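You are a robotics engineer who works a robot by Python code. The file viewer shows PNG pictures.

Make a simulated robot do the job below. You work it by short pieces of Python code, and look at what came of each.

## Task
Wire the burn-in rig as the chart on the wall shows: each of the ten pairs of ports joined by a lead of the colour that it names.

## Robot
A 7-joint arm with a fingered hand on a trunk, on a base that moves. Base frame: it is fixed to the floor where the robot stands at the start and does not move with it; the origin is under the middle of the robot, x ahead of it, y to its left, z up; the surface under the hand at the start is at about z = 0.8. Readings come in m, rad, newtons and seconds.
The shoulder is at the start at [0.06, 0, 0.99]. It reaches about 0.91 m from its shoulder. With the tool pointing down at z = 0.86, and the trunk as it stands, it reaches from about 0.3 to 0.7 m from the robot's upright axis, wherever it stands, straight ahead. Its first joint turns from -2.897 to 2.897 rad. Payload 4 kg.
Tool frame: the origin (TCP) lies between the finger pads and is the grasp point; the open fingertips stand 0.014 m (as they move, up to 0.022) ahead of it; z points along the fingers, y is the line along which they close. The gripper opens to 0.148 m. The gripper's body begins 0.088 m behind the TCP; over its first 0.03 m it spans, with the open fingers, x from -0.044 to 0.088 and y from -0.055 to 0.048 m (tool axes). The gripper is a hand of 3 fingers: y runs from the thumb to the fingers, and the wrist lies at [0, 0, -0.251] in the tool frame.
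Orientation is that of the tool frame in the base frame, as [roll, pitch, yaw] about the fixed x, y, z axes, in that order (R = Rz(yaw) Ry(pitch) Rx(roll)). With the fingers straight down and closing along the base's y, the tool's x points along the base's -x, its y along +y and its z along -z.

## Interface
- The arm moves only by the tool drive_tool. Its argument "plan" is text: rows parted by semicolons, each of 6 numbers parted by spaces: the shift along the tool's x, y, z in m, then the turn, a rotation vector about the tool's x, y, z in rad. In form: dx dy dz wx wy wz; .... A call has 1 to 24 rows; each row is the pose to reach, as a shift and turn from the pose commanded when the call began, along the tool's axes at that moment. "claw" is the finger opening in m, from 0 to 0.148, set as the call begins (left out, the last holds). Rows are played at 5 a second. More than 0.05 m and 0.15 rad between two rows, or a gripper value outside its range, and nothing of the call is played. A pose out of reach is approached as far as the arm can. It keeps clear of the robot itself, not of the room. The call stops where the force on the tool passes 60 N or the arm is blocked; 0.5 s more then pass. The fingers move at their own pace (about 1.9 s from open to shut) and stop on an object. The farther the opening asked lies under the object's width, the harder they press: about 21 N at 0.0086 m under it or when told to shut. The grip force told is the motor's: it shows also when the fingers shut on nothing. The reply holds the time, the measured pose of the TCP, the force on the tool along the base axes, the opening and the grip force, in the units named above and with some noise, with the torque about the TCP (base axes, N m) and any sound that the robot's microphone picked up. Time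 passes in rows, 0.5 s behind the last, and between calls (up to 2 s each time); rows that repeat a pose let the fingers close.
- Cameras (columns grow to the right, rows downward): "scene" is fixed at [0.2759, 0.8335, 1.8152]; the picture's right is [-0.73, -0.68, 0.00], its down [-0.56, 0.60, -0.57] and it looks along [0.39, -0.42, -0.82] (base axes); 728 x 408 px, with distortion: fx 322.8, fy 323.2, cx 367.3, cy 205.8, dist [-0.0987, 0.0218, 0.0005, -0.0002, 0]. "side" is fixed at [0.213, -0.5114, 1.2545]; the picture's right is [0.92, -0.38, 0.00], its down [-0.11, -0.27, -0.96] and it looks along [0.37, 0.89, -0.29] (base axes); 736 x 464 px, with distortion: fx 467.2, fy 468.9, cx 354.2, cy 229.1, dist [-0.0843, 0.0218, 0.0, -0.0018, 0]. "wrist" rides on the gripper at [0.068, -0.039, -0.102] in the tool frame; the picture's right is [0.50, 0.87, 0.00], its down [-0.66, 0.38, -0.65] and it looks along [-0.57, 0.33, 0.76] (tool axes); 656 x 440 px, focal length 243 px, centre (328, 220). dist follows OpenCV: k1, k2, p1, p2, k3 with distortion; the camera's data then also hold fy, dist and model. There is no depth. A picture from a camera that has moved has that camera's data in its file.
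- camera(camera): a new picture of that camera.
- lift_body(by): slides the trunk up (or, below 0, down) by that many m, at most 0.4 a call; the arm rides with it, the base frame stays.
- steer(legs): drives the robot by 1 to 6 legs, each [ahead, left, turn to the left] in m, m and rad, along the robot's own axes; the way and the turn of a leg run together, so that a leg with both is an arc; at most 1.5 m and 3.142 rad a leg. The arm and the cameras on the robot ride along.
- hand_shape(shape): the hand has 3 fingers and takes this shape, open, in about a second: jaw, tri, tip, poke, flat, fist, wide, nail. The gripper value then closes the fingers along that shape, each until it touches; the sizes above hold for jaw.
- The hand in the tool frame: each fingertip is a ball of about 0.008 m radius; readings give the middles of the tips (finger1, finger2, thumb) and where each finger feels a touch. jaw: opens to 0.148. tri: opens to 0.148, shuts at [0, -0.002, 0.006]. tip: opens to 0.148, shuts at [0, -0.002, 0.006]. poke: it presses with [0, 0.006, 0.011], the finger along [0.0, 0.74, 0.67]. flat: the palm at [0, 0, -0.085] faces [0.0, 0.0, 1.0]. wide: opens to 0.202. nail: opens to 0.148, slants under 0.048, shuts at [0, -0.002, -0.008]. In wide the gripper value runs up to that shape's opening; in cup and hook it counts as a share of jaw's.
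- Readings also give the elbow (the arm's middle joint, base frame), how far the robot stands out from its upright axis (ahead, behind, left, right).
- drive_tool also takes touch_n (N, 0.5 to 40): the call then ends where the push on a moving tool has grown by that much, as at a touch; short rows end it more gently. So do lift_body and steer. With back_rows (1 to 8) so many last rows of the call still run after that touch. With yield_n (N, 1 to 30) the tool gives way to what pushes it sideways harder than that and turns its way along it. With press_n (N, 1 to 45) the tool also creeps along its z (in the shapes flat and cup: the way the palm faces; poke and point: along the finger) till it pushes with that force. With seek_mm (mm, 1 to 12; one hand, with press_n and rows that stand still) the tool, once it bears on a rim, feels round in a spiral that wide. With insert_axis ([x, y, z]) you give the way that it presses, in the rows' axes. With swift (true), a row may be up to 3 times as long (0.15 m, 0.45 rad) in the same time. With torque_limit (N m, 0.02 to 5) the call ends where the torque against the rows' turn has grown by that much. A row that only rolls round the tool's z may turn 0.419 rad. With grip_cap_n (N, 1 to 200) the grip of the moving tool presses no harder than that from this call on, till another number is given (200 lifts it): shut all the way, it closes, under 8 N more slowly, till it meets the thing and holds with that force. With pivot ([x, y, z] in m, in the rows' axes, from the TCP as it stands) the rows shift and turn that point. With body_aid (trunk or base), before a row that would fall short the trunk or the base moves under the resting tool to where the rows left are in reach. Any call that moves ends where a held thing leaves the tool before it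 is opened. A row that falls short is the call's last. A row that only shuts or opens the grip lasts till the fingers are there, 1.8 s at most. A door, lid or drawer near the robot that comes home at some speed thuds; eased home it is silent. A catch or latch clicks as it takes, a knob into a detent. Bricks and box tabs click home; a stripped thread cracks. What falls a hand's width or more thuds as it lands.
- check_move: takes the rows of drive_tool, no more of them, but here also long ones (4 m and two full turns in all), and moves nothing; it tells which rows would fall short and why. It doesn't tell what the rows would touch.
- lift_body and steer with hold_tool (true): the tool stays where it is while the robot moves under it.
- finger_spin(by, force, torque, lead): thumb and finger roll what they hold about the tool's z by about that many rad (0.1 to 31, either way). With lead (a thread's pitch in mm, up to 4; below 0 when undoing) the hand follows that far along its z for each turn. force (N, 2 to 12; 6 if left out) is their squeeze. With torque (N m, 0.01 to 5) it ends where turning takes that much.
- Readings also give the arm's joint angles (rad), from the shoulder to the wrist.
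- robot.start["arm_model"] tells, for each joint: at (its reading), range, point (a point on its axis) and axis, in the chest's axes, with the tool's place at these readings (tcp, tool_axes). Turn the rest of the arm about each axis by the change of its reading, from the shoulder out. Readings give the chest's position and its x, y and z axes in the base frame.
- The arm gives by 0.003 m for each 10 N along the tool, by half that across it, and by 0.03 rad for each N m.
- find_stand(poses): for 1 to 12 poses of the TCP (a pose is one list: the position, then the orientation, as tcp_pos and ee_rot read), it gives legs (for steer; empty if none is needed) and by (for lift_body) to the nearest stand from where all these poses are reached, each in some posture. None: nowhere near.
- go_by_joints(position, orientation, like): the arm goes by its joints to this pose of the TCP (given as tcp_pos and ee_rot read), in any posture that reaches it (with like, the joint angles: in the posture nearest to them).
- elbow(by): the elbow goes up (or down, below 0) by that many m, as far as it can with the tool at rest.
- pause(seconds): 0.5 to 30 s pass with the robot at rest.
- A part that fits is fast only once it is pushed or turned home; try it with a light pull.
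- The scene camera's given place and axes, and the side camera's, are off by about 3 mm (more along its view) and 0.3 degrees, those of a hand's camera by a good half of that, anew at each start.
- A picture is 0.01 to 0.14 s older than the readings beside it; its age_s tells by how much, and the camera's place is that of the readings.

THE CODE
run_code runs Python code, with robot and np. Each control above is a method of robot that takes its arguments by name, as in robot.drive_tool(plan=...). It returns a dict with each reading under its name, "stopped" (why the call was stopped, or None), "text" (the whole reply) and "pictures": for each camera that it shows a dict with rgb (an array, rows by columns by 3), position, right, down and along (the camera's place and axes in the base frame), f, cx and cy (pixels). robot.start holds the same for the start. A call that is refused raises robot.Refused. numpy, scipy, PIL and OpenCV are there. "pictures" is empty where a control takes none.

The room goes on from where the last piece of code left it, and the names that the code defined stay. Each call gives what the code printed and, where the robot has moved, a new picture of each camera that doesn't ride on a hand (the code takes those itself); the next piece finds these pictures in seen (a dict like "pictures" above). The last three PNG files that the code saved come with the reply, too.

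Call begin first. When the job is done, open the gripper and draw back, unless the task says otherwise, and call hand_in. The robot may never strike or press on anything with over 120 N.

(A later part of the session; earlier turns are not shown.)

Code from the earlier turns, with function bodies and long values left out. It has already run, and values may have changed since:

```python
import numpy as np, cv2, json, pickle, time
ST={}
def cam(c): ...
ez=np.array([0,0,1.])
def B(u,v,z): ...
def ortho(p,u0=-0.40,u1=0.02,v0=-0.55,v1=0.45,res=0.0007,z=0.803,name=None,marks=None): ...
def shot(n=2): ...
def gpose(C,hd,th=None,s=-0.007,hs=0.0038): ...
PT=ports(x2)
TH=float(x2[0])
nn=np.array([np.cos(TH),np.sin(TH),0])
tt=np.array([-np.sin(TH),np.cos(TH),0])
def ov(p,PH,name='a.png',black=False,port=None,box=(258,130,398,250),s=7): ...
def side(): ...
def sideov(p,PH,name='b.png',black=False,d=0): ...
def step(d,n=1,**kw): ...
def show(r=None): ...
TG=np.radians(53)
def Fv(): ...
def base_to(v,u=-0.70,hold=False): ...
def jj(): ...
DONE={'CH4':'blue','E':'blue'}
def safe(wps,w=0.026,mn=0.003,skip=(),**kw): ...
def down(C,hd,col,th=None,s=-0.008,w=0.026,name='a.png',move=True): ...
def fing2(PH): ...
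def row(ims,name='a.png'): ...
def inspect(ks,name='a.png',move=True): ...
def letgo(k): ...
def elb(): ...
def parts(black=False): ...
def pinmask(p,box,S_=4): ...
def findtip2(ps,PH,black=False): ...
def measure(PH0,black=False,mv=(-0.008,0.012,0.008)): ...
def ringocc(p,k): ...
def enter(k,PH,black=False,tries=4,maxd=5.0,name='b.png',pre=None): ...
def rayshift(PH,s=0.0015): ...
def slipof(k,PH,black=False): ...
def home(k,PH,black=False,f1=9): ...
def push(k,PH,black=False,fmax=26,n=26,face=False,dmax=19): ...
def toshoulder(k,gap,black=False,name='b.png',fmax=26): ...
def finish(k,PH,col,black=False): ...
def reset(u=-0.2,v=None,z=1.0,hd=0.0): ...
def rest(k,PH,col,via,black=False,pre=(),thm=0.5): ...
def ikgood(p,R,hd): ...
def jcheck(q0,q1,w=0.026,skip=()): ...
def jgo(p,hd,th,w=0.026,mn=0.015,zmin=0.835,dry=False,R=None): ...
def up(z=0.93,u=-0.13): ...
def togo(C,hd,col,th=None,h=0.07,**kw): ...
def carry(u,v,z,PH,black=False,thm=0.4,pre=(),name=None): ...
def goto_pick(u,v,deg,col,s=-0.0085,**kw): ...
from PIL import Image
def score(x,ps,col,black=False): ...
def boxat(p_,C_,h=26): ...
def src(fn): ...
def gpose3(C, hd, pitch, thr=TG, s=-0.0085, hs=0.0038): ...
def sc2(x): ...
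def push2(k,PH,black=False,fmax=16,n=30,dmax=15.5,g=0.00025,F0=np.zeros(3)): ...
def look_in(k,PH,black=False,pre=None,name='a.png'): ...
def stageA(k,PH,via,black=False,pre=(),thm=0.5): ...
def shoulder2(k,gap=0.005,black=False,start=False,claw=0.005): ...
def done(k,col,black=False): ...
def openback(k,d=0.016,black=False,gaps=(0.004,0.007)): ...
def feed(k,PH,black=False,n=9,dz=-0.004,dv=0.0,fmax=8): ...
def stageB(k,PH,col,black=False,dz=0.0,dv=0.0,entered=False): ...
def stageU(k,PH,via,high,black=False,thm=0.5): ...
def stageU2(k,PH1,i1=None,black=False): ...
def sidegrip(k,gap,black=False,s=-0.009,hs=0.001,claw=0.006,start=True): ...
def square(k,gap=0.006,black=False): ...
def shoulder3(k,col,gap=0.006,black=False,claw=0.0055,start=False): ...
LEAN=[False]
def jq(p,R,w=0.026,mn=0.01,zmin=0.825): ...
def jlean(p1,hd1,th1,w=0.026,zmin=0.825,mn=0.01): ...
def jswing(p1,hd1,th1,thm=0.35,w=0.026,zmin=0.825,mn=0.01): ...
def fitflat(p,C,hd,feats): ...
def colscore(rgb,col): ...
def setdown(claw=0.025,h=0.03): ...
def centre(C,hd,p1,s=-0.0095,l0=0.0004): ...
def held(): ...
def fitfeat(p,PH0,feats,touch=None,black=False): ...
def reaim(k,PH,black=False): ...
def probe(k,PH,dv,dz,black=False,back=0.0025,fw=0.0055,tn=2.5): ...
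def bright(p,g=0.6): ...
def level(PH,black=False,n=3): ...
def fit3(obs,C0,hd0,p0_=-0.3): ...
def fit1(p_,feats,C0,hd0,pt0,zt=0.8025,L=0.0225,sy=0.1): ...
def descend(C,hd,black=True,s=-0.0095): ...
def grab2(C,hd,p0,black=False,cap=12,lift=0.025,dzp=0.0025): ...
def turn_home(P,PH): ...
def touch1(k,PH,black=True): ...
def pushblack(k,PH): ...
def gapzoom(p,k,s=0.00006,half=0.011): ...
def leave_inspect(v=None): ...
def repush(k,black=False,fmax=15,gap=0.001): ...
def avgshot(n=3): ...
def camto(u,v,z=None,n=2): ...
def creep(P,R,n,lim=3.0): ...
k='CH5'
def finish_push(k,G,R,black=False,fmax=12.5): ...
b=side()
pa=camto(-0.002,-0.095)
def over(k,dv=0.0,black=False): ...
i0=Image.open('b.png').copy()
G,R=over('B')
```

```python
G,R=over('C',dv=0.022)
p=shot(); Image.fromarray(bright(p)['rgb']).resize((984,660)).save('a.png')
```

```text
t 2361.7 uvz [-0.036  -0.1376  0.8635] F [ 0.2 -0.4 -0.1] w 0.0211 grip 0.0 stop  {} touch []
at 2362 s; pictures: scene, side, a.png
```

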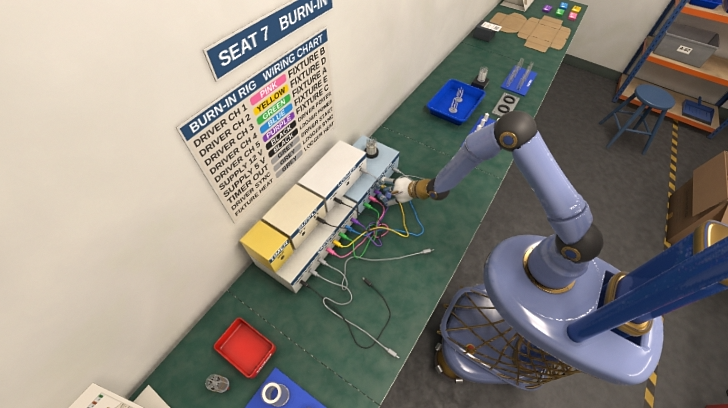

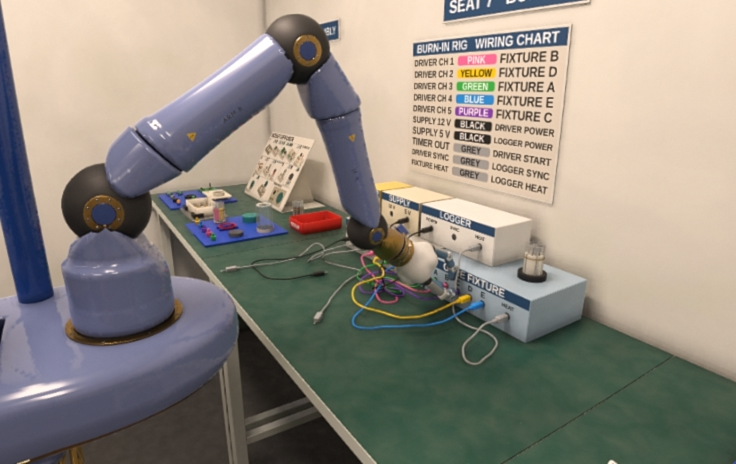

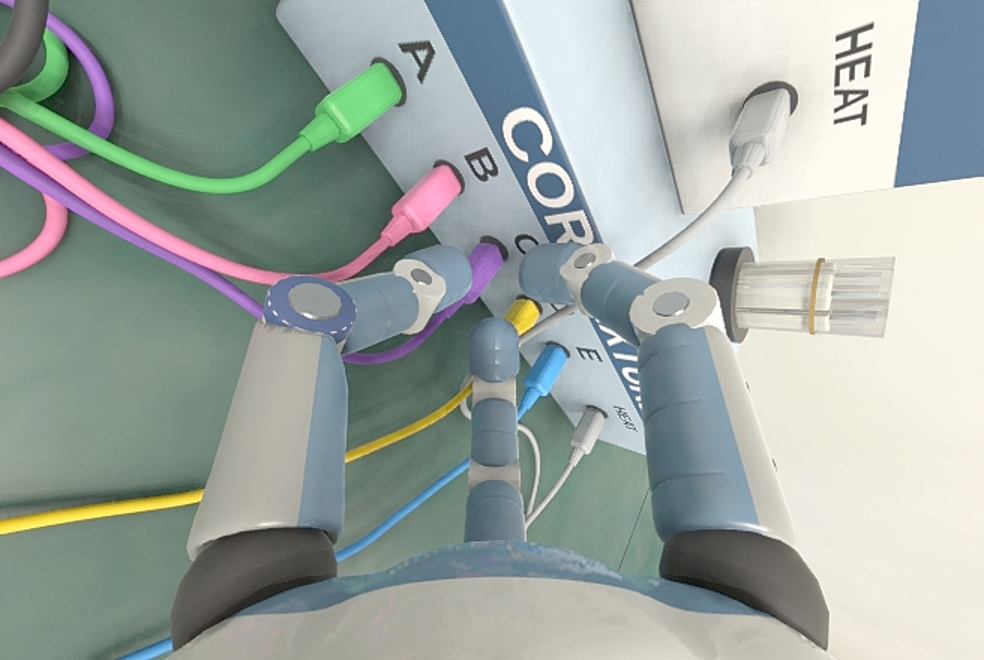

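```python
finish_push('C',G,R); i0=Image.open('b.png').copy()
safe([(B(-0.10,-0.139,0.91),R),(B(-0.10,-0.215,0.91),R)],w=0.023,step=0.015); print(Fv())
G,R=over('E'); finish_push('E',G,R); i0.save('c.png')
```

```text
True [-0.4 -0.2  0.9]
t 2367.1 uvz [-0.0341 -0.1384  0.8416] F [0.4 0.2 0.9] w 0.0213 grip 0.2 stop  {} touch []
w 0.012 grip 4.8 F [-1.7 -0.4  1.5] tips [[-8.6, 0.8, 13.3], [-20.5, -8.8, -0.2], [-18.8, 11.6, -0.9]] touch [[-3.0, 5.6, 6.5], [-15.2, -4.3, 0.3], [-16.0, 6.4, -1.3]]
force 11.9:-2,-0.5,1.1 | 12.7:-5,0.5,-0.0 | 13.5:-8,0.8,1.7 | 13.6:-7,0.8,1.2 | 14.0:-10,-0.4,1.5 | 14.0:-11,-1.3,1.5 | 14.6:-10,-0.6,0.4 | 14.7:-10,-1.9,0.4 | 15.4:-11,0.7,0.6 | 15.7:-13,-0.3,1.0 w 0.0136
w 0.0136 grip 5.5 F [-13.2  -0.4   1.5] tips [[-10.0, 1.4, 11.9], [-20.6, -8.2, -0.3], [-19.7, 12.3, -1.7]] touch [[-4.2, 5.1, 4.9], [-16.7, -4.3, -0.6], [-16.3, 7.9, -2.0]]
t 2378.3 uvz [-0.04   -0.1386  0.8448] F [ 0.4  1.3 -1.2] w 0.0241 grip 0.0 stop  {} touch []
t 2379.5 uvz [-0.0491 -0.1391  0.8669] F [-0.5 -0.6  0.1] w 0.0228 grip 0.1 stop  {} touch []
t 2380.4 uvz [-0.0684 -0.1392  0.8879] F [-0.1 -0.1 -0.5] w 0.0228 grip 0.1 stop  {} touch []
[ 0.2 -0.7  0.4]
t 2388.2 uvz [-0.0388 -0.2103  0.8636] F [ 0.  -0.6 -0.3] w 0.0215 grip 0.0 stop  {} touch []
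True [0.4 0.4 1.2]
t 2392.7 uvz [-0.0337 -0.2107  0.8436] F [0.  0.2 0.2] w 0.0215 grip 0.0 stop  {} touch []
w 0.0094 grip 5.2 F [-1.   0.4  0.5] tips [[-9.5, -0.7, 13.2], [-18.9, -11.2, 0.3], [-18.4, 9.5, 0.7]] touch [[-6.4, -2.8, 6.3], [-16.1, -4.1, 0.7], [-14.7, 3.7, 0.5]]
force 12.4:-2,-0.5,0.3 | 12.6:-3,0.3,-0.1 | 13.7:-5,-0.1,0.2 | 14.4:-9,-1.0,1.1 | 14.6:-11,-0.1,1.9 | 14.0:-13,-0.6,2.0 w 0.0106
w 0.0106 grip 5.7 F [-12.8  -0.4   2.7] tips [[-10.6, -0.1, 12.6], [-19.0, -10.3, -1.4], [-18.7, 9.7, 0.3]] touch [[-5.7, 0.0, 6.1], [-14.8, -5.5, -0.8], [-15.0, 6.3, 0.1]]
t 2401.6 uvz [-0.0376 -0.2118  0.8434] F [ 0.3  0.6 -0.6] w 0.0242 grip 0.0 stop  {} touch []
t 2402.8 uvz [-0.047  -0.2124  0.867 ] F [-0.8  0.3 -0.1] w 0.0242 grip 0.1 stop  {} touch []
t 2403.6 uvz [-0.0682 -0.2108  0.8852] F [0.1 0.4 0.9] w 0.0242 grip 0.2 stop  {} touch []
at 2404 s; pictures: scene, side, b.png, a.png, c.png
```

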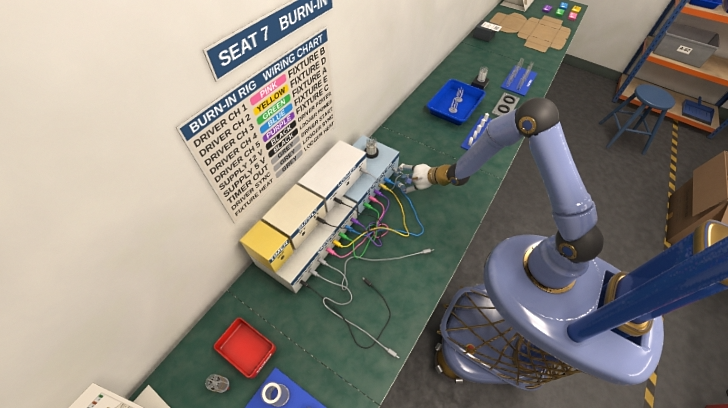

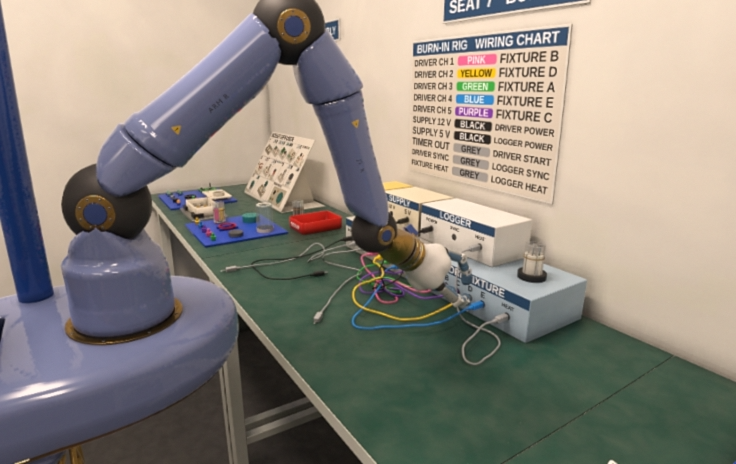

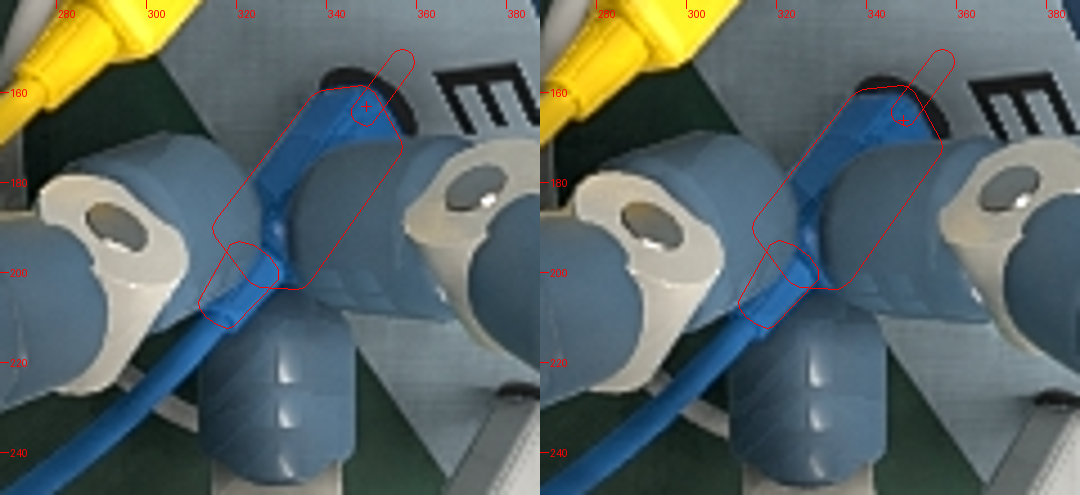

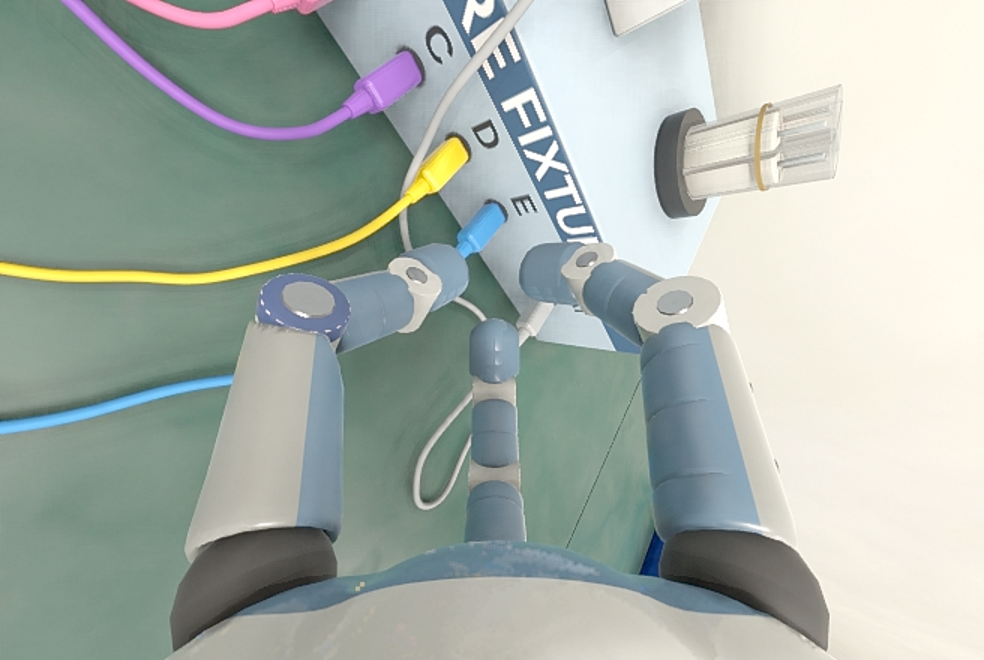

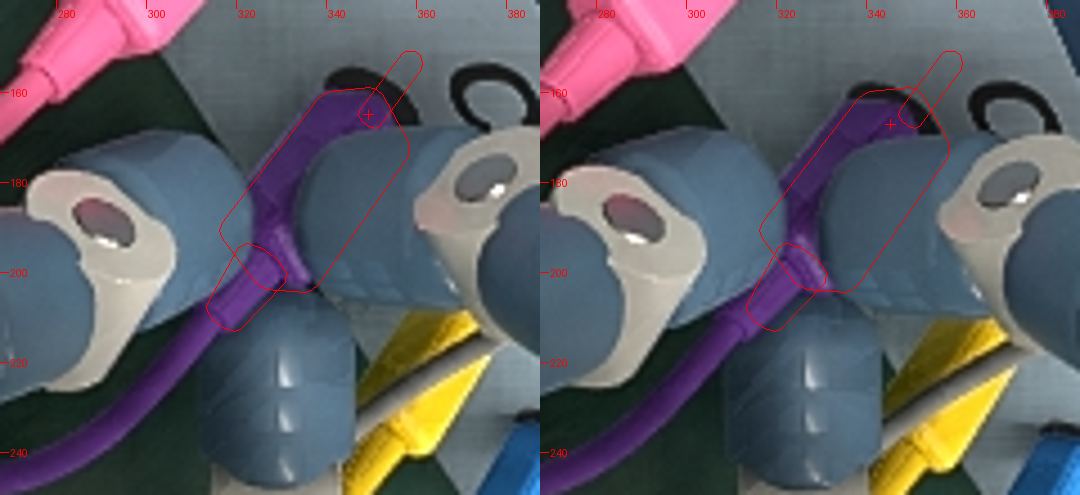

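```python
G,R=over('FHEAT'); finish_push('FHEAT',G,R)
safe([(B(-0.11,-0.26,0.93),ST['R'])],w=0.023)
p=inspect(['E','FHEAT']); pa=camto(-0.002,-0.235)
row([gapzoom(pa,kk,s=0.00007) for kk in ('A','B','C','D','E','FHEAT')],'a.png')
Image.fromarray(bright(pa)['rgb']).resize((1312,880)).save('c.png')
```

```text
t 2409.9 uvz [-0.0375 -0.2752  0.8642] F [0.3 0.1 0.2] w 0.0211 grip 0.0 stop  {} touch []
True [ 0.7  0.9 -1.3]
t 2414.8 uvz [-0.0346 -0.2736  0.8416] F [-0.2  0.  -0.9] w 0.0211 grip 0.0 stop  {} touch []
w 0.0129 grip 4.6 F [-2.4 -1.1  3.8] tips [[-15.8, 0.1, 11.0], [-21.2, -7.3, 1.1], [-22.8, 8.0, 2.6]] touch [None, [-16.7, -4.2, 0.1], [-20.9, 4.2, -0.2]]
force 13.7:-3,-0.9,1.8 | 14.2:-7,-3.4,3.1 | 13.4:-6,-1.5,2.2 | 13.6:-8,-1.8,2.7 | 14.9:-8,-2.6,1.7 | 14.9:-8,-1.5,0.8 | 14.9:-8,-2.0,1.8 | 13.8:-9,-0.5,3.0 | 14.8:-10,-0.8,1.7 | 14.9:-8,-1.0,1.1 | 15.0:-9,-0.6,2.2 | 15.0:-10,0.1,0.8 | 15.3:-12,0.6,1.1 | 14.9:-11,0.4,0.8 | 15.1:-14,-0.2,0.6 w 0.013
w 0.013 grip 4.7 F [-13.8   0.3  -0.2] tips [[-15.8, 0.1, 11.0], [-22.3, -6.2, -0.4], [-22.0, 10.7, 0.5]] touch [None, [-17.5, -2.4, -4.8], [-18.1, 7.7, -1.3]]
t 2427.5 uvz [-0.0388 -0.2785  0.8501] F [ 0.   0.  -0.4] w 0.0225 grip 0.0 stop  {} touch []
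t 2428.8 uvz [-0.0484 -0.2814  0.8701] F [-0.1 -0.4 -0.5] w 0.0225 grip 0.0 stop  {} touch []
t 2429.5 uvz [-0.0691 -0.2784  0.8947] F [-0.8 -0.6  0.2] w 0.0225 grip 0.0 stop  {} touch []
cam [ 0.0045 -0.243   0.9882]
cam [-0.0026 -0.2353  0.9879] [-0.4 -0.1  0.1]
at 2437 s; pictures: scene, side, b.png, a.png, c.png
```

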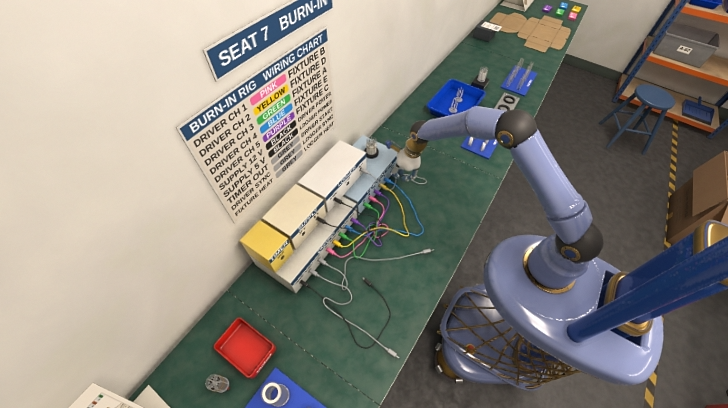

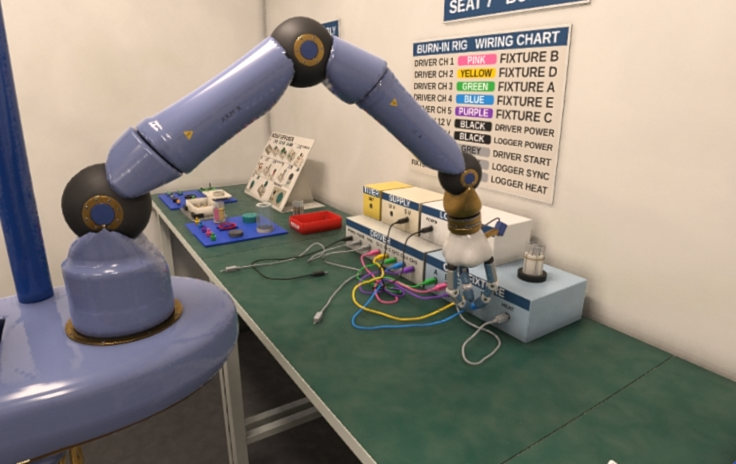

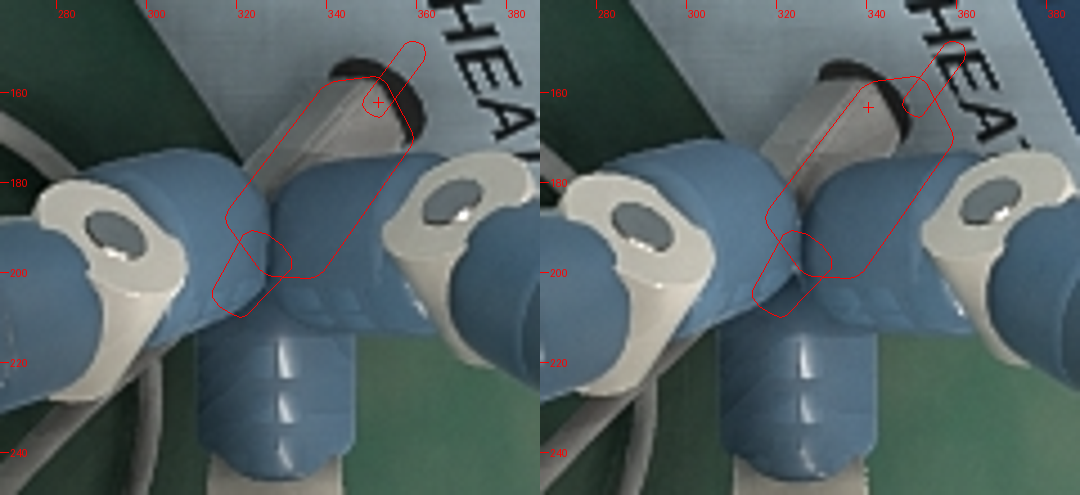

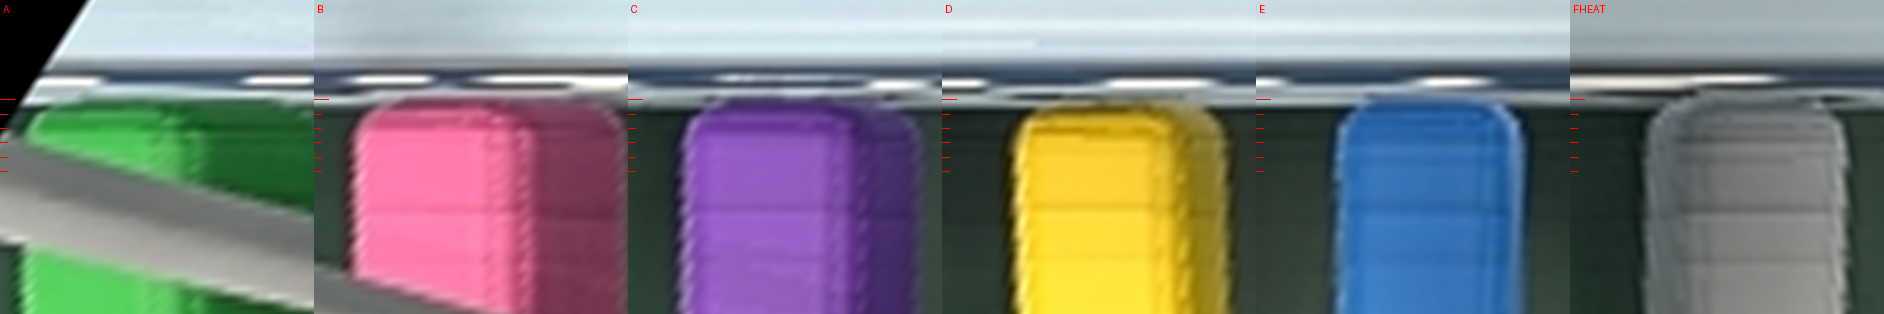

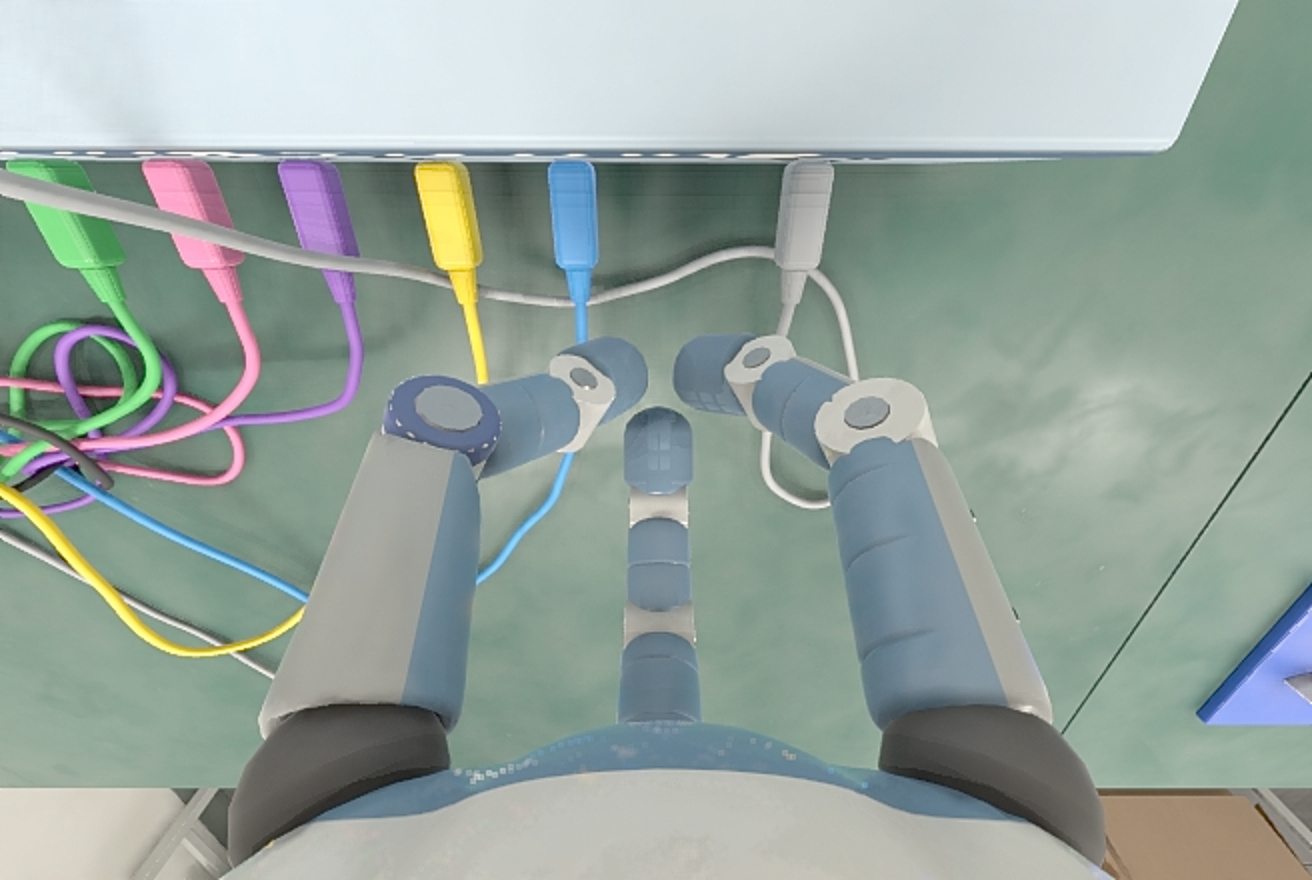

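```python
leave_inspect(-0.20); jswing(B(-0.13,-0.12,0.98),TH,TG); jj()
base_to(0.10)
ortho(cam('scene'),name='a.png',v0=-0.3,v1=0.45)
```

```text
q [0.262, 0.412, -0.002, 2.354, -0.386, -0.565, 1.22] elbow [-0.48 -0.16  1.4 ]
q [-0.005, 0.332, -0.017, 2.389, -0.007, -0.506, 1.052] elbow [-0.49 -0.12  1.41]
base (array([-0.7035,  0.0991]), 0.173) None
at 2443 s; pictures: scene, side, a.png
```

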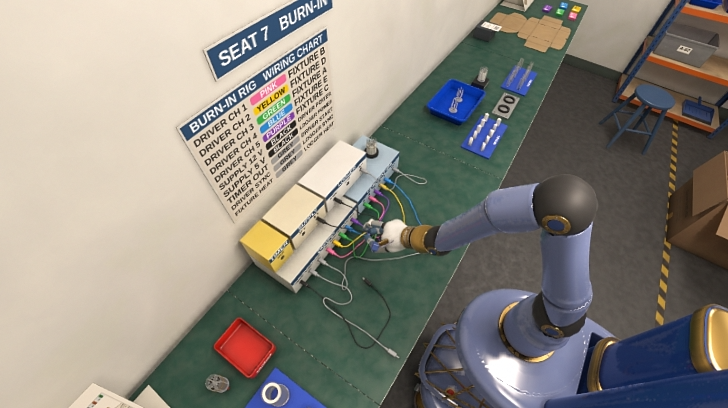

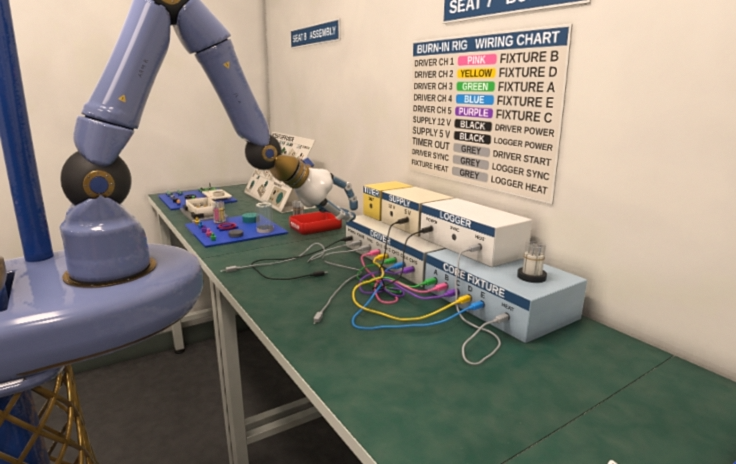

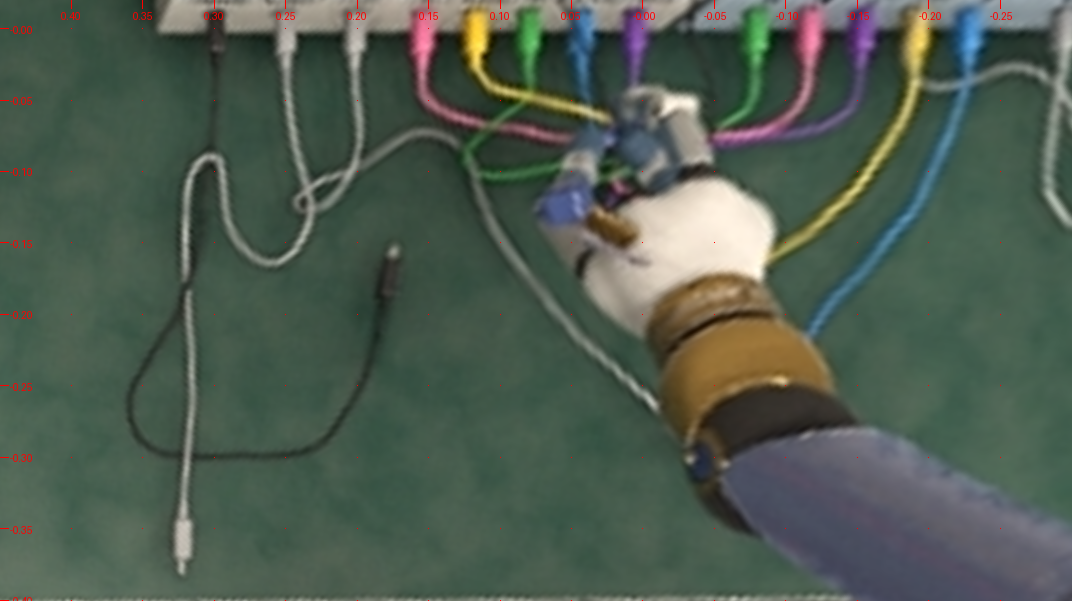

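```python
jswing(B(-0.16,0.25,0.97),TH,TG); jj()
LEAN[0]=True
C,hd,p0=goto_pick(-0.287,-0.036,-133,'grey'); print(np.degrees(hd-TH))
```

```text
q [-0.504, 0.382, -0.023, 2.361, 0.73, -0.595, 0.726] elbow [-0.5   0.18  1.4 ]
fit [-0.2827 -0.0344  0.806 ] -130.8 q 0.78
q [-0.099, 1.005, 0.007, 1.604, 2.573, -1.36, 0.71] elbow [-0.34  0.13  1.25]
centre by [ 2.1 -4. ] q 0.69 dyaw -2.7 F [ 0.1 -0.   0. ]
t 2458.1 uvz [-0.2785 -0.0292  0.8204] F [ 0.5 -0.6  2.2] w 0.025 grip 0.1 stop  {} touch [0, 0, 1]
[[8.3, 3.6, 28.4], [-9.1, -16.2, 2.4], [-12.2, 19.5, 3.0]] [None, None, [-0.0052, -0.0217, 0.0143]]
-134.82895426907942
at 2458 s; pictures: scene, side, b.png
```

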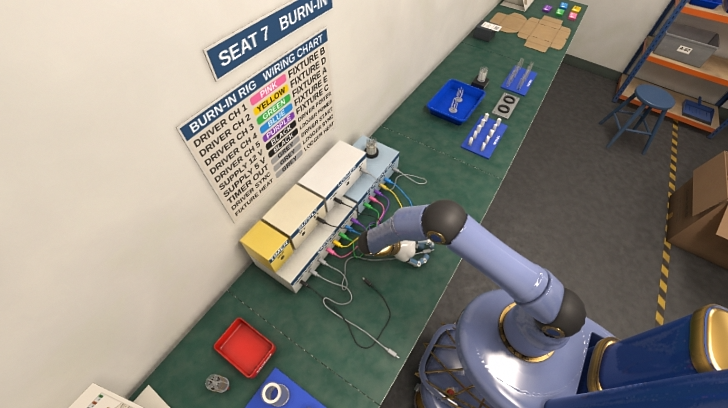

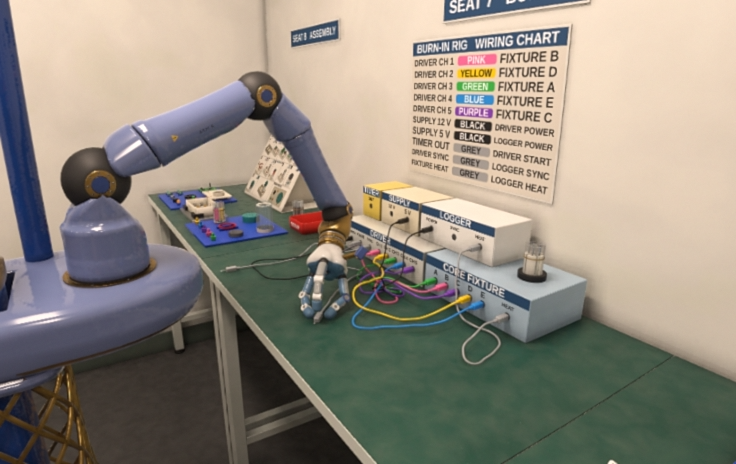

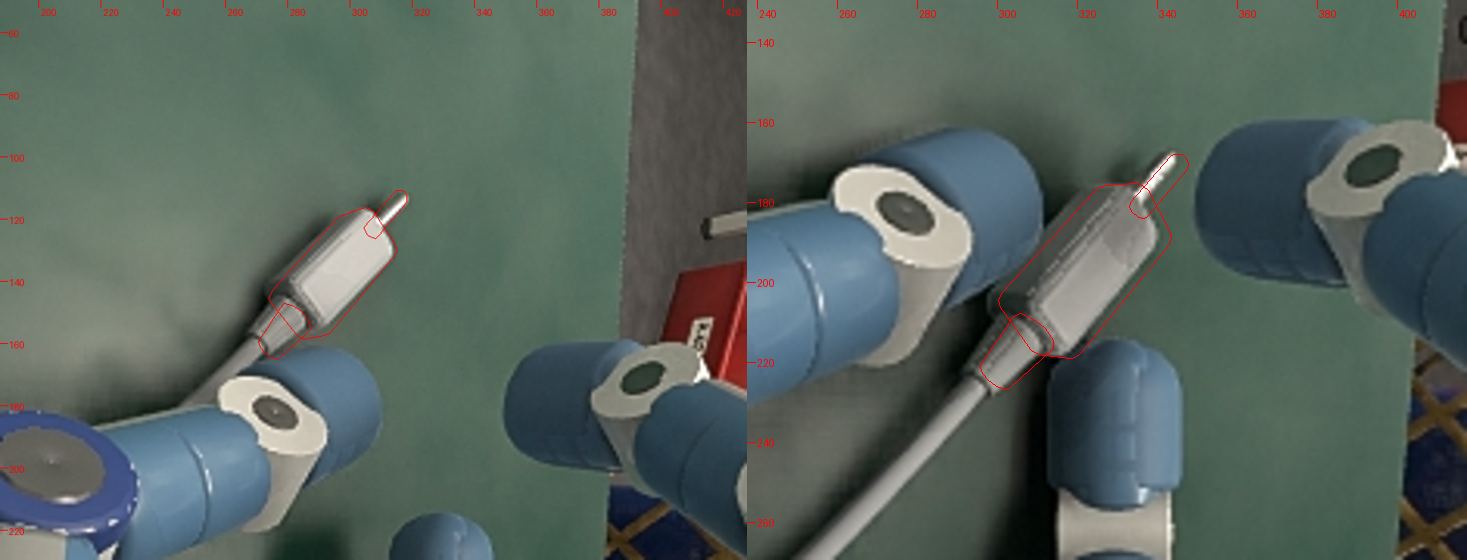

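```python
step(ez*0.012,2)
C,hd,p0=down(C,hd,'grey',name='b.png',s=-0.0105)
p2=centre(C,hd,p0,s=-0.0105,l0=0)
PH,p,ia,ib=grab2(C,hd,p2); row([ia,ib]); show()
```

```text
centre by [-0.7  0.3] q 0.56 dyaw 0.5 F [ 0.1  0.  -0.5]
t 2464.9 uvz [-0.2777 -0.0287  0.8213] F [-0.1 -0.6  2.7] w 0.0261 grip 0.1 stop  {} touch [0, 0, 1]
[[8.2, 0.8, 28.0], [-10.6, -17.8, 1.9], [-10.9, 18.6, 2.3]] [None, None, [-0.0046, -0.021, 0.0155]]
shift 0.2 -0.4
[[9.1, -0.0, 29.3], [-9.6, -18.6, 3.2], [-10.8, 17.3, 2.8]]
w 0.0085 grip 12.1 F [ 1.7 -1.   9.2] tips [[-1.7, -0.4, 11.9], [-7.7, -12.2, 3.4], [-8.3, 8.5, 2.4]] touch [[4.2, -0.9, 6.0], [-8.0, -7.6, 3.0], [-7.6, 4.4, 2.0]]
pinch at [-8.5 -1.4  2. ]
w 0.0088 grip 8.4 F [ 0.2  0.5 -0.3] tips [[-3.6, 1.0, 10.4], [-8.2, -10.7, 2.1], [-8.4, 11.7, 2.2]] touch [[-3.2, 1.3, 4.6], [-8.3, -5.5, 2.8], [-8.2, 6.1, 2.9]]
t 2477.8 uvz [-0.2779 -0.0277  0.8397] F [ 0.2  0.5 -0.3] w 0.0088 grip 8.4 stop  {} touch [1, 1, 1]
at 2478 s; pictures: scene, side, b.png, a.png
```

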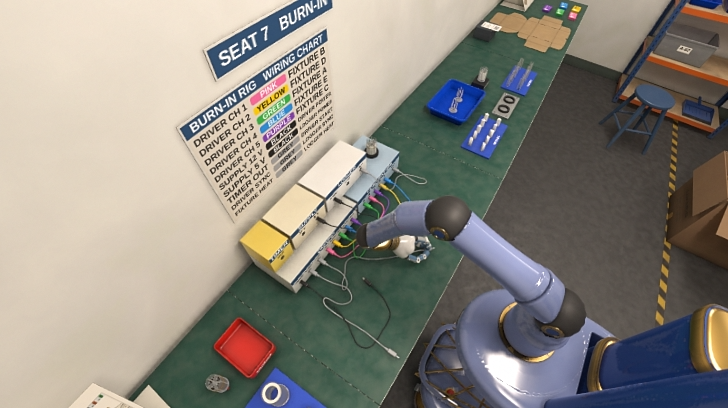

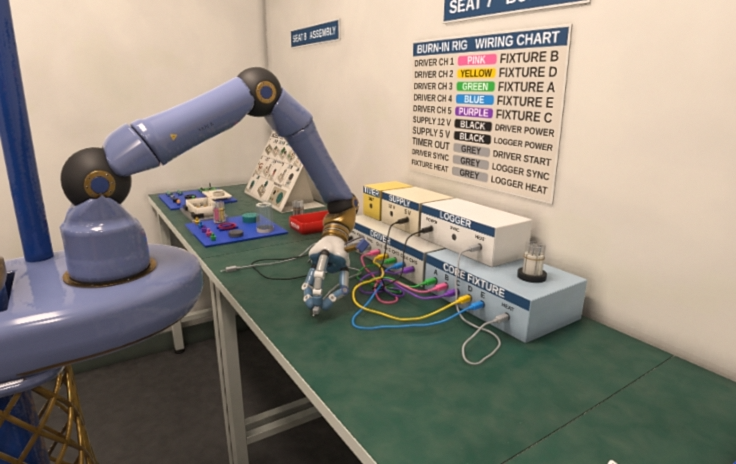

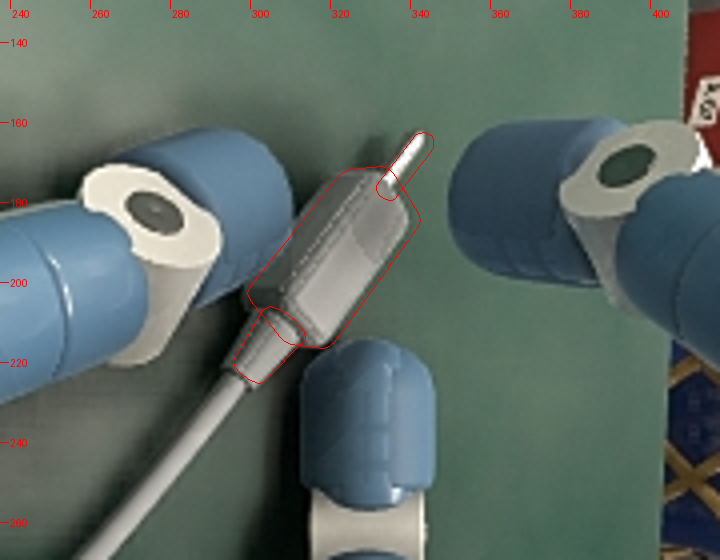

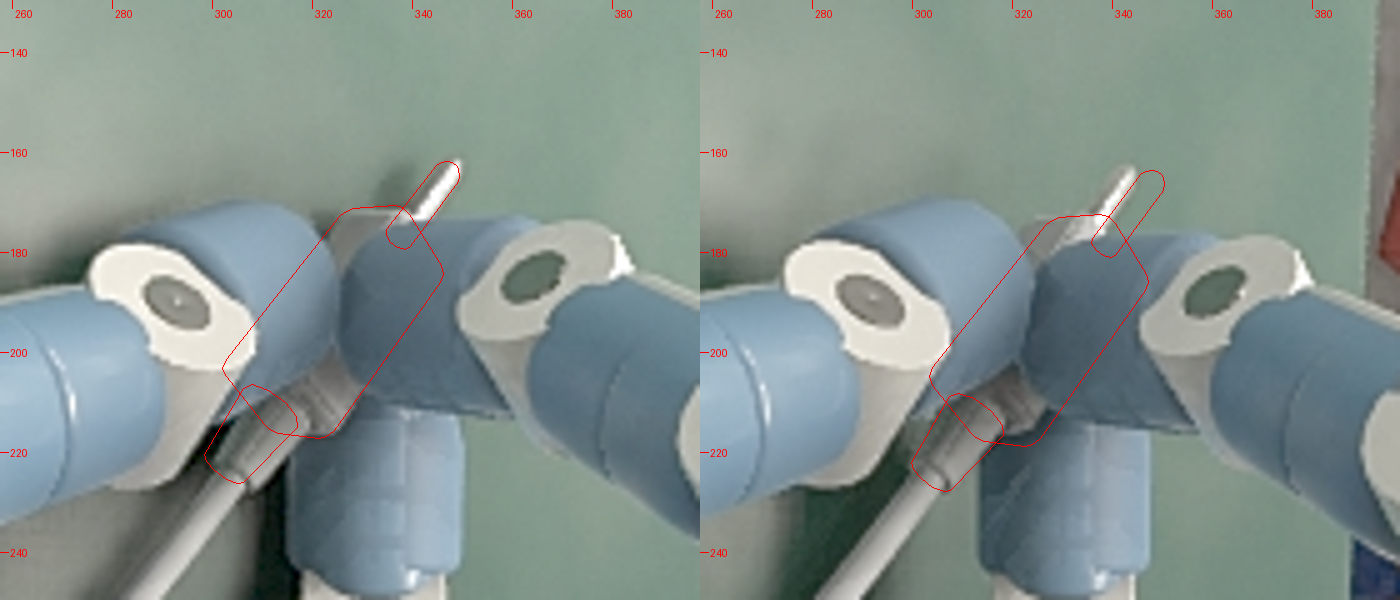

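```python
k='LSYNC'
step(ez*0.06+0.01*nn+0.01*tt,5); fing2(PH)
jswing(B(-0.15,-0.02,0.935),TH,TG,w=0.014); jj(); LEAN[0]=False; fing2(PH); assert held()
safe([(B(-0.10,-0.045,0.945),ST['R'])],w=0.014,step=0.012); fing2(PH)
PH1,i1=measure(PH,False); PH1=rayshift(PH1); i1.save('c.png'); print(np.linalg.norm(PH1[0]-PH[0]))
p=shot(0); sideov(p,PH1,'b.png',False); Image.fromarray(bright(p)['rgb']).resize((984,660)).save('a.png')
```

```text
w 0.0088 grip 8.1 F [-0.2 -0.3 -0.9] tips [[-3.6, 1.0, 10.4], [-8.2, -10.7, 2.1], [-8.4, 11.7, 2.2]] touch [[-3.4, 1.9, 4.4], [-9.0, -5.6, 2.2], [-8.7, 5.9, 2.1]]
q [0.401, 0.485, 0.005, 2.374, -0.51, -0.672, 1.216] elbow [-0.47  0.03  1.39]
w 0.0085 grip 8.0 F [-0.1 -0.1  1.1] tips [[-3.6, 1.0, 10.4], [-8.3, -11.8, 3.0], [-8.4, 11.7, 2.2]] touch [[-4.3, 1.2, 3.8], [-8.6, -5.2, 2.6], [-7.6, 5.5, 2.2]]
w 0.0085 grip 8.9 F [-0.2 -1.   0.3] tips [[-3.6, 1.0, 10.4], [-8.3, -11.8, 3.0], [-8.4, 11.7, 2.2]] touch [[-4.7, 1.5, 3.6], [-8.1, -5.7, 2.6], [-8.7, 5.5, 1.7]]
tip [342.8277 153.5305]
pinch at [-8.1  0.2  2.5]
inhand mm [ 6.   1.1 -1. ] yaw,pitch deg [ 7.1 -5.9] res [0.7 1.3 0.  0. ]
0.007236503137430115
at 2491 s; pictures: scene, side, c.png, b.png, a.png
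```

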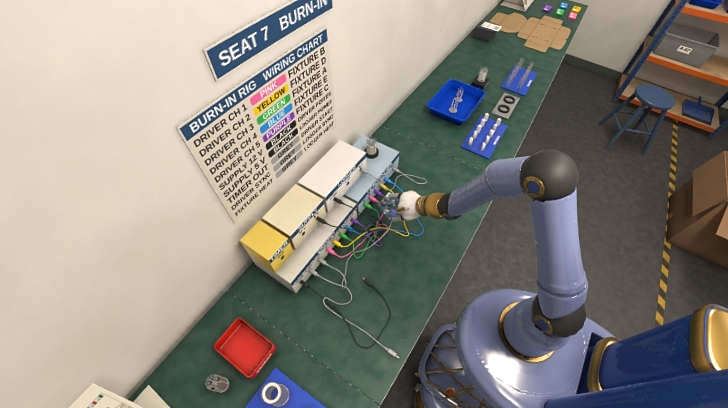

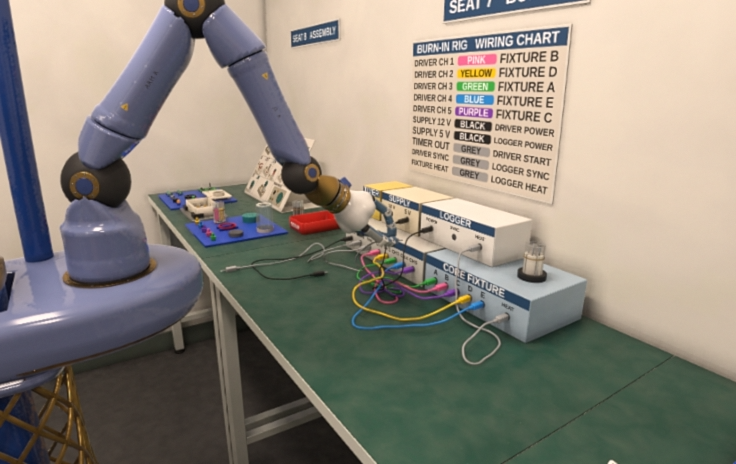

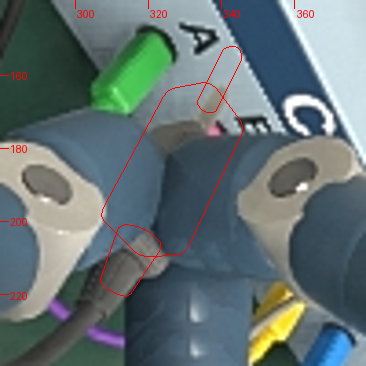

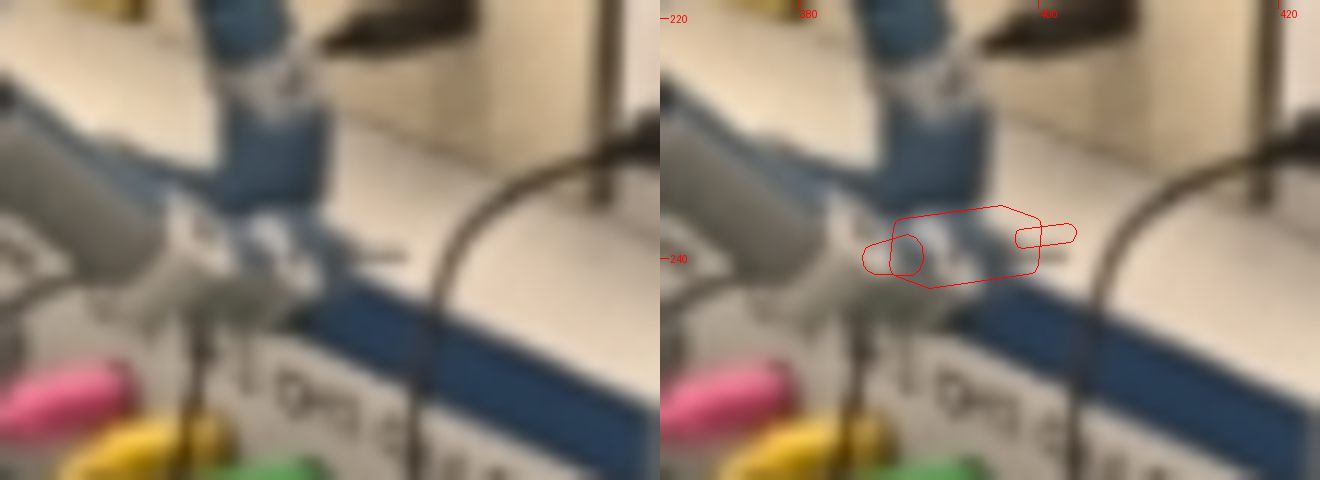

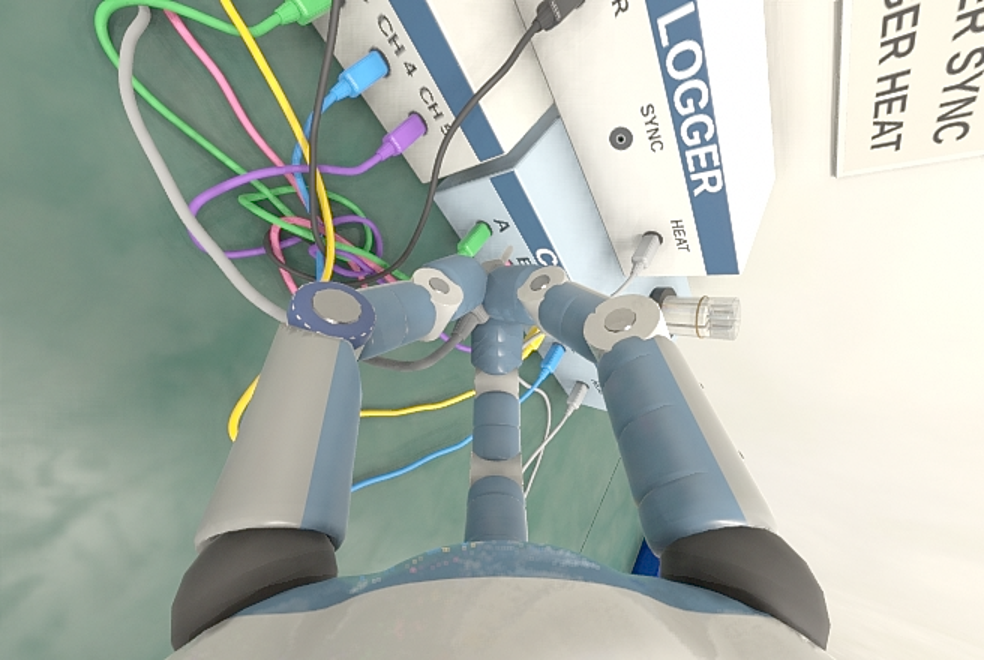

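```python
R=ST['R'].copy()
ok=creep(B(-0.075,-0.10,0.985),R,8,lim=2.5); print(ok,Fv()); fing2(PH)
ok=creep(B(-0.06,-0.056,0.97),R,4,lim=2.5); fing2(PH)
p=shot(); ov(bright(p),PH,'a.png',False,box=(290,150,370,240),s=8); sideov(p,PH,'b.png',False)
Image.fromarray(bright(p)['rgb']).resize((984,660)).save('c.png')
```

```text
True [-0.4  0.6  0.6]
w 0.0085 grip 8.1 F [-0.4  0.6  0.6] tips [[-3.6, 1.0, 10.4], [-8.3, -11.8, 3.0], [-8.4, 11.7, 2.2]] touch [[-4.3, 0.6, 2.6], [-8.8, -5.7, 2.8], [-8.8, 5.6, 2.2]]
w 0.0085 grip 8.6 F [0.9 0.4 0.7] tips [[-3.6, 1.0, 10.4], [-8.3, -11.8, 3.0], [-8.4, 11.7, 2.2]] touch [[-4.9, 0.6, 3.4], [-9.0, -4.7, 2.4], [-8.6, 6.0, 2.0]]
at 2502 s; pictures: scene, side, a.png, b.png, c.png
```

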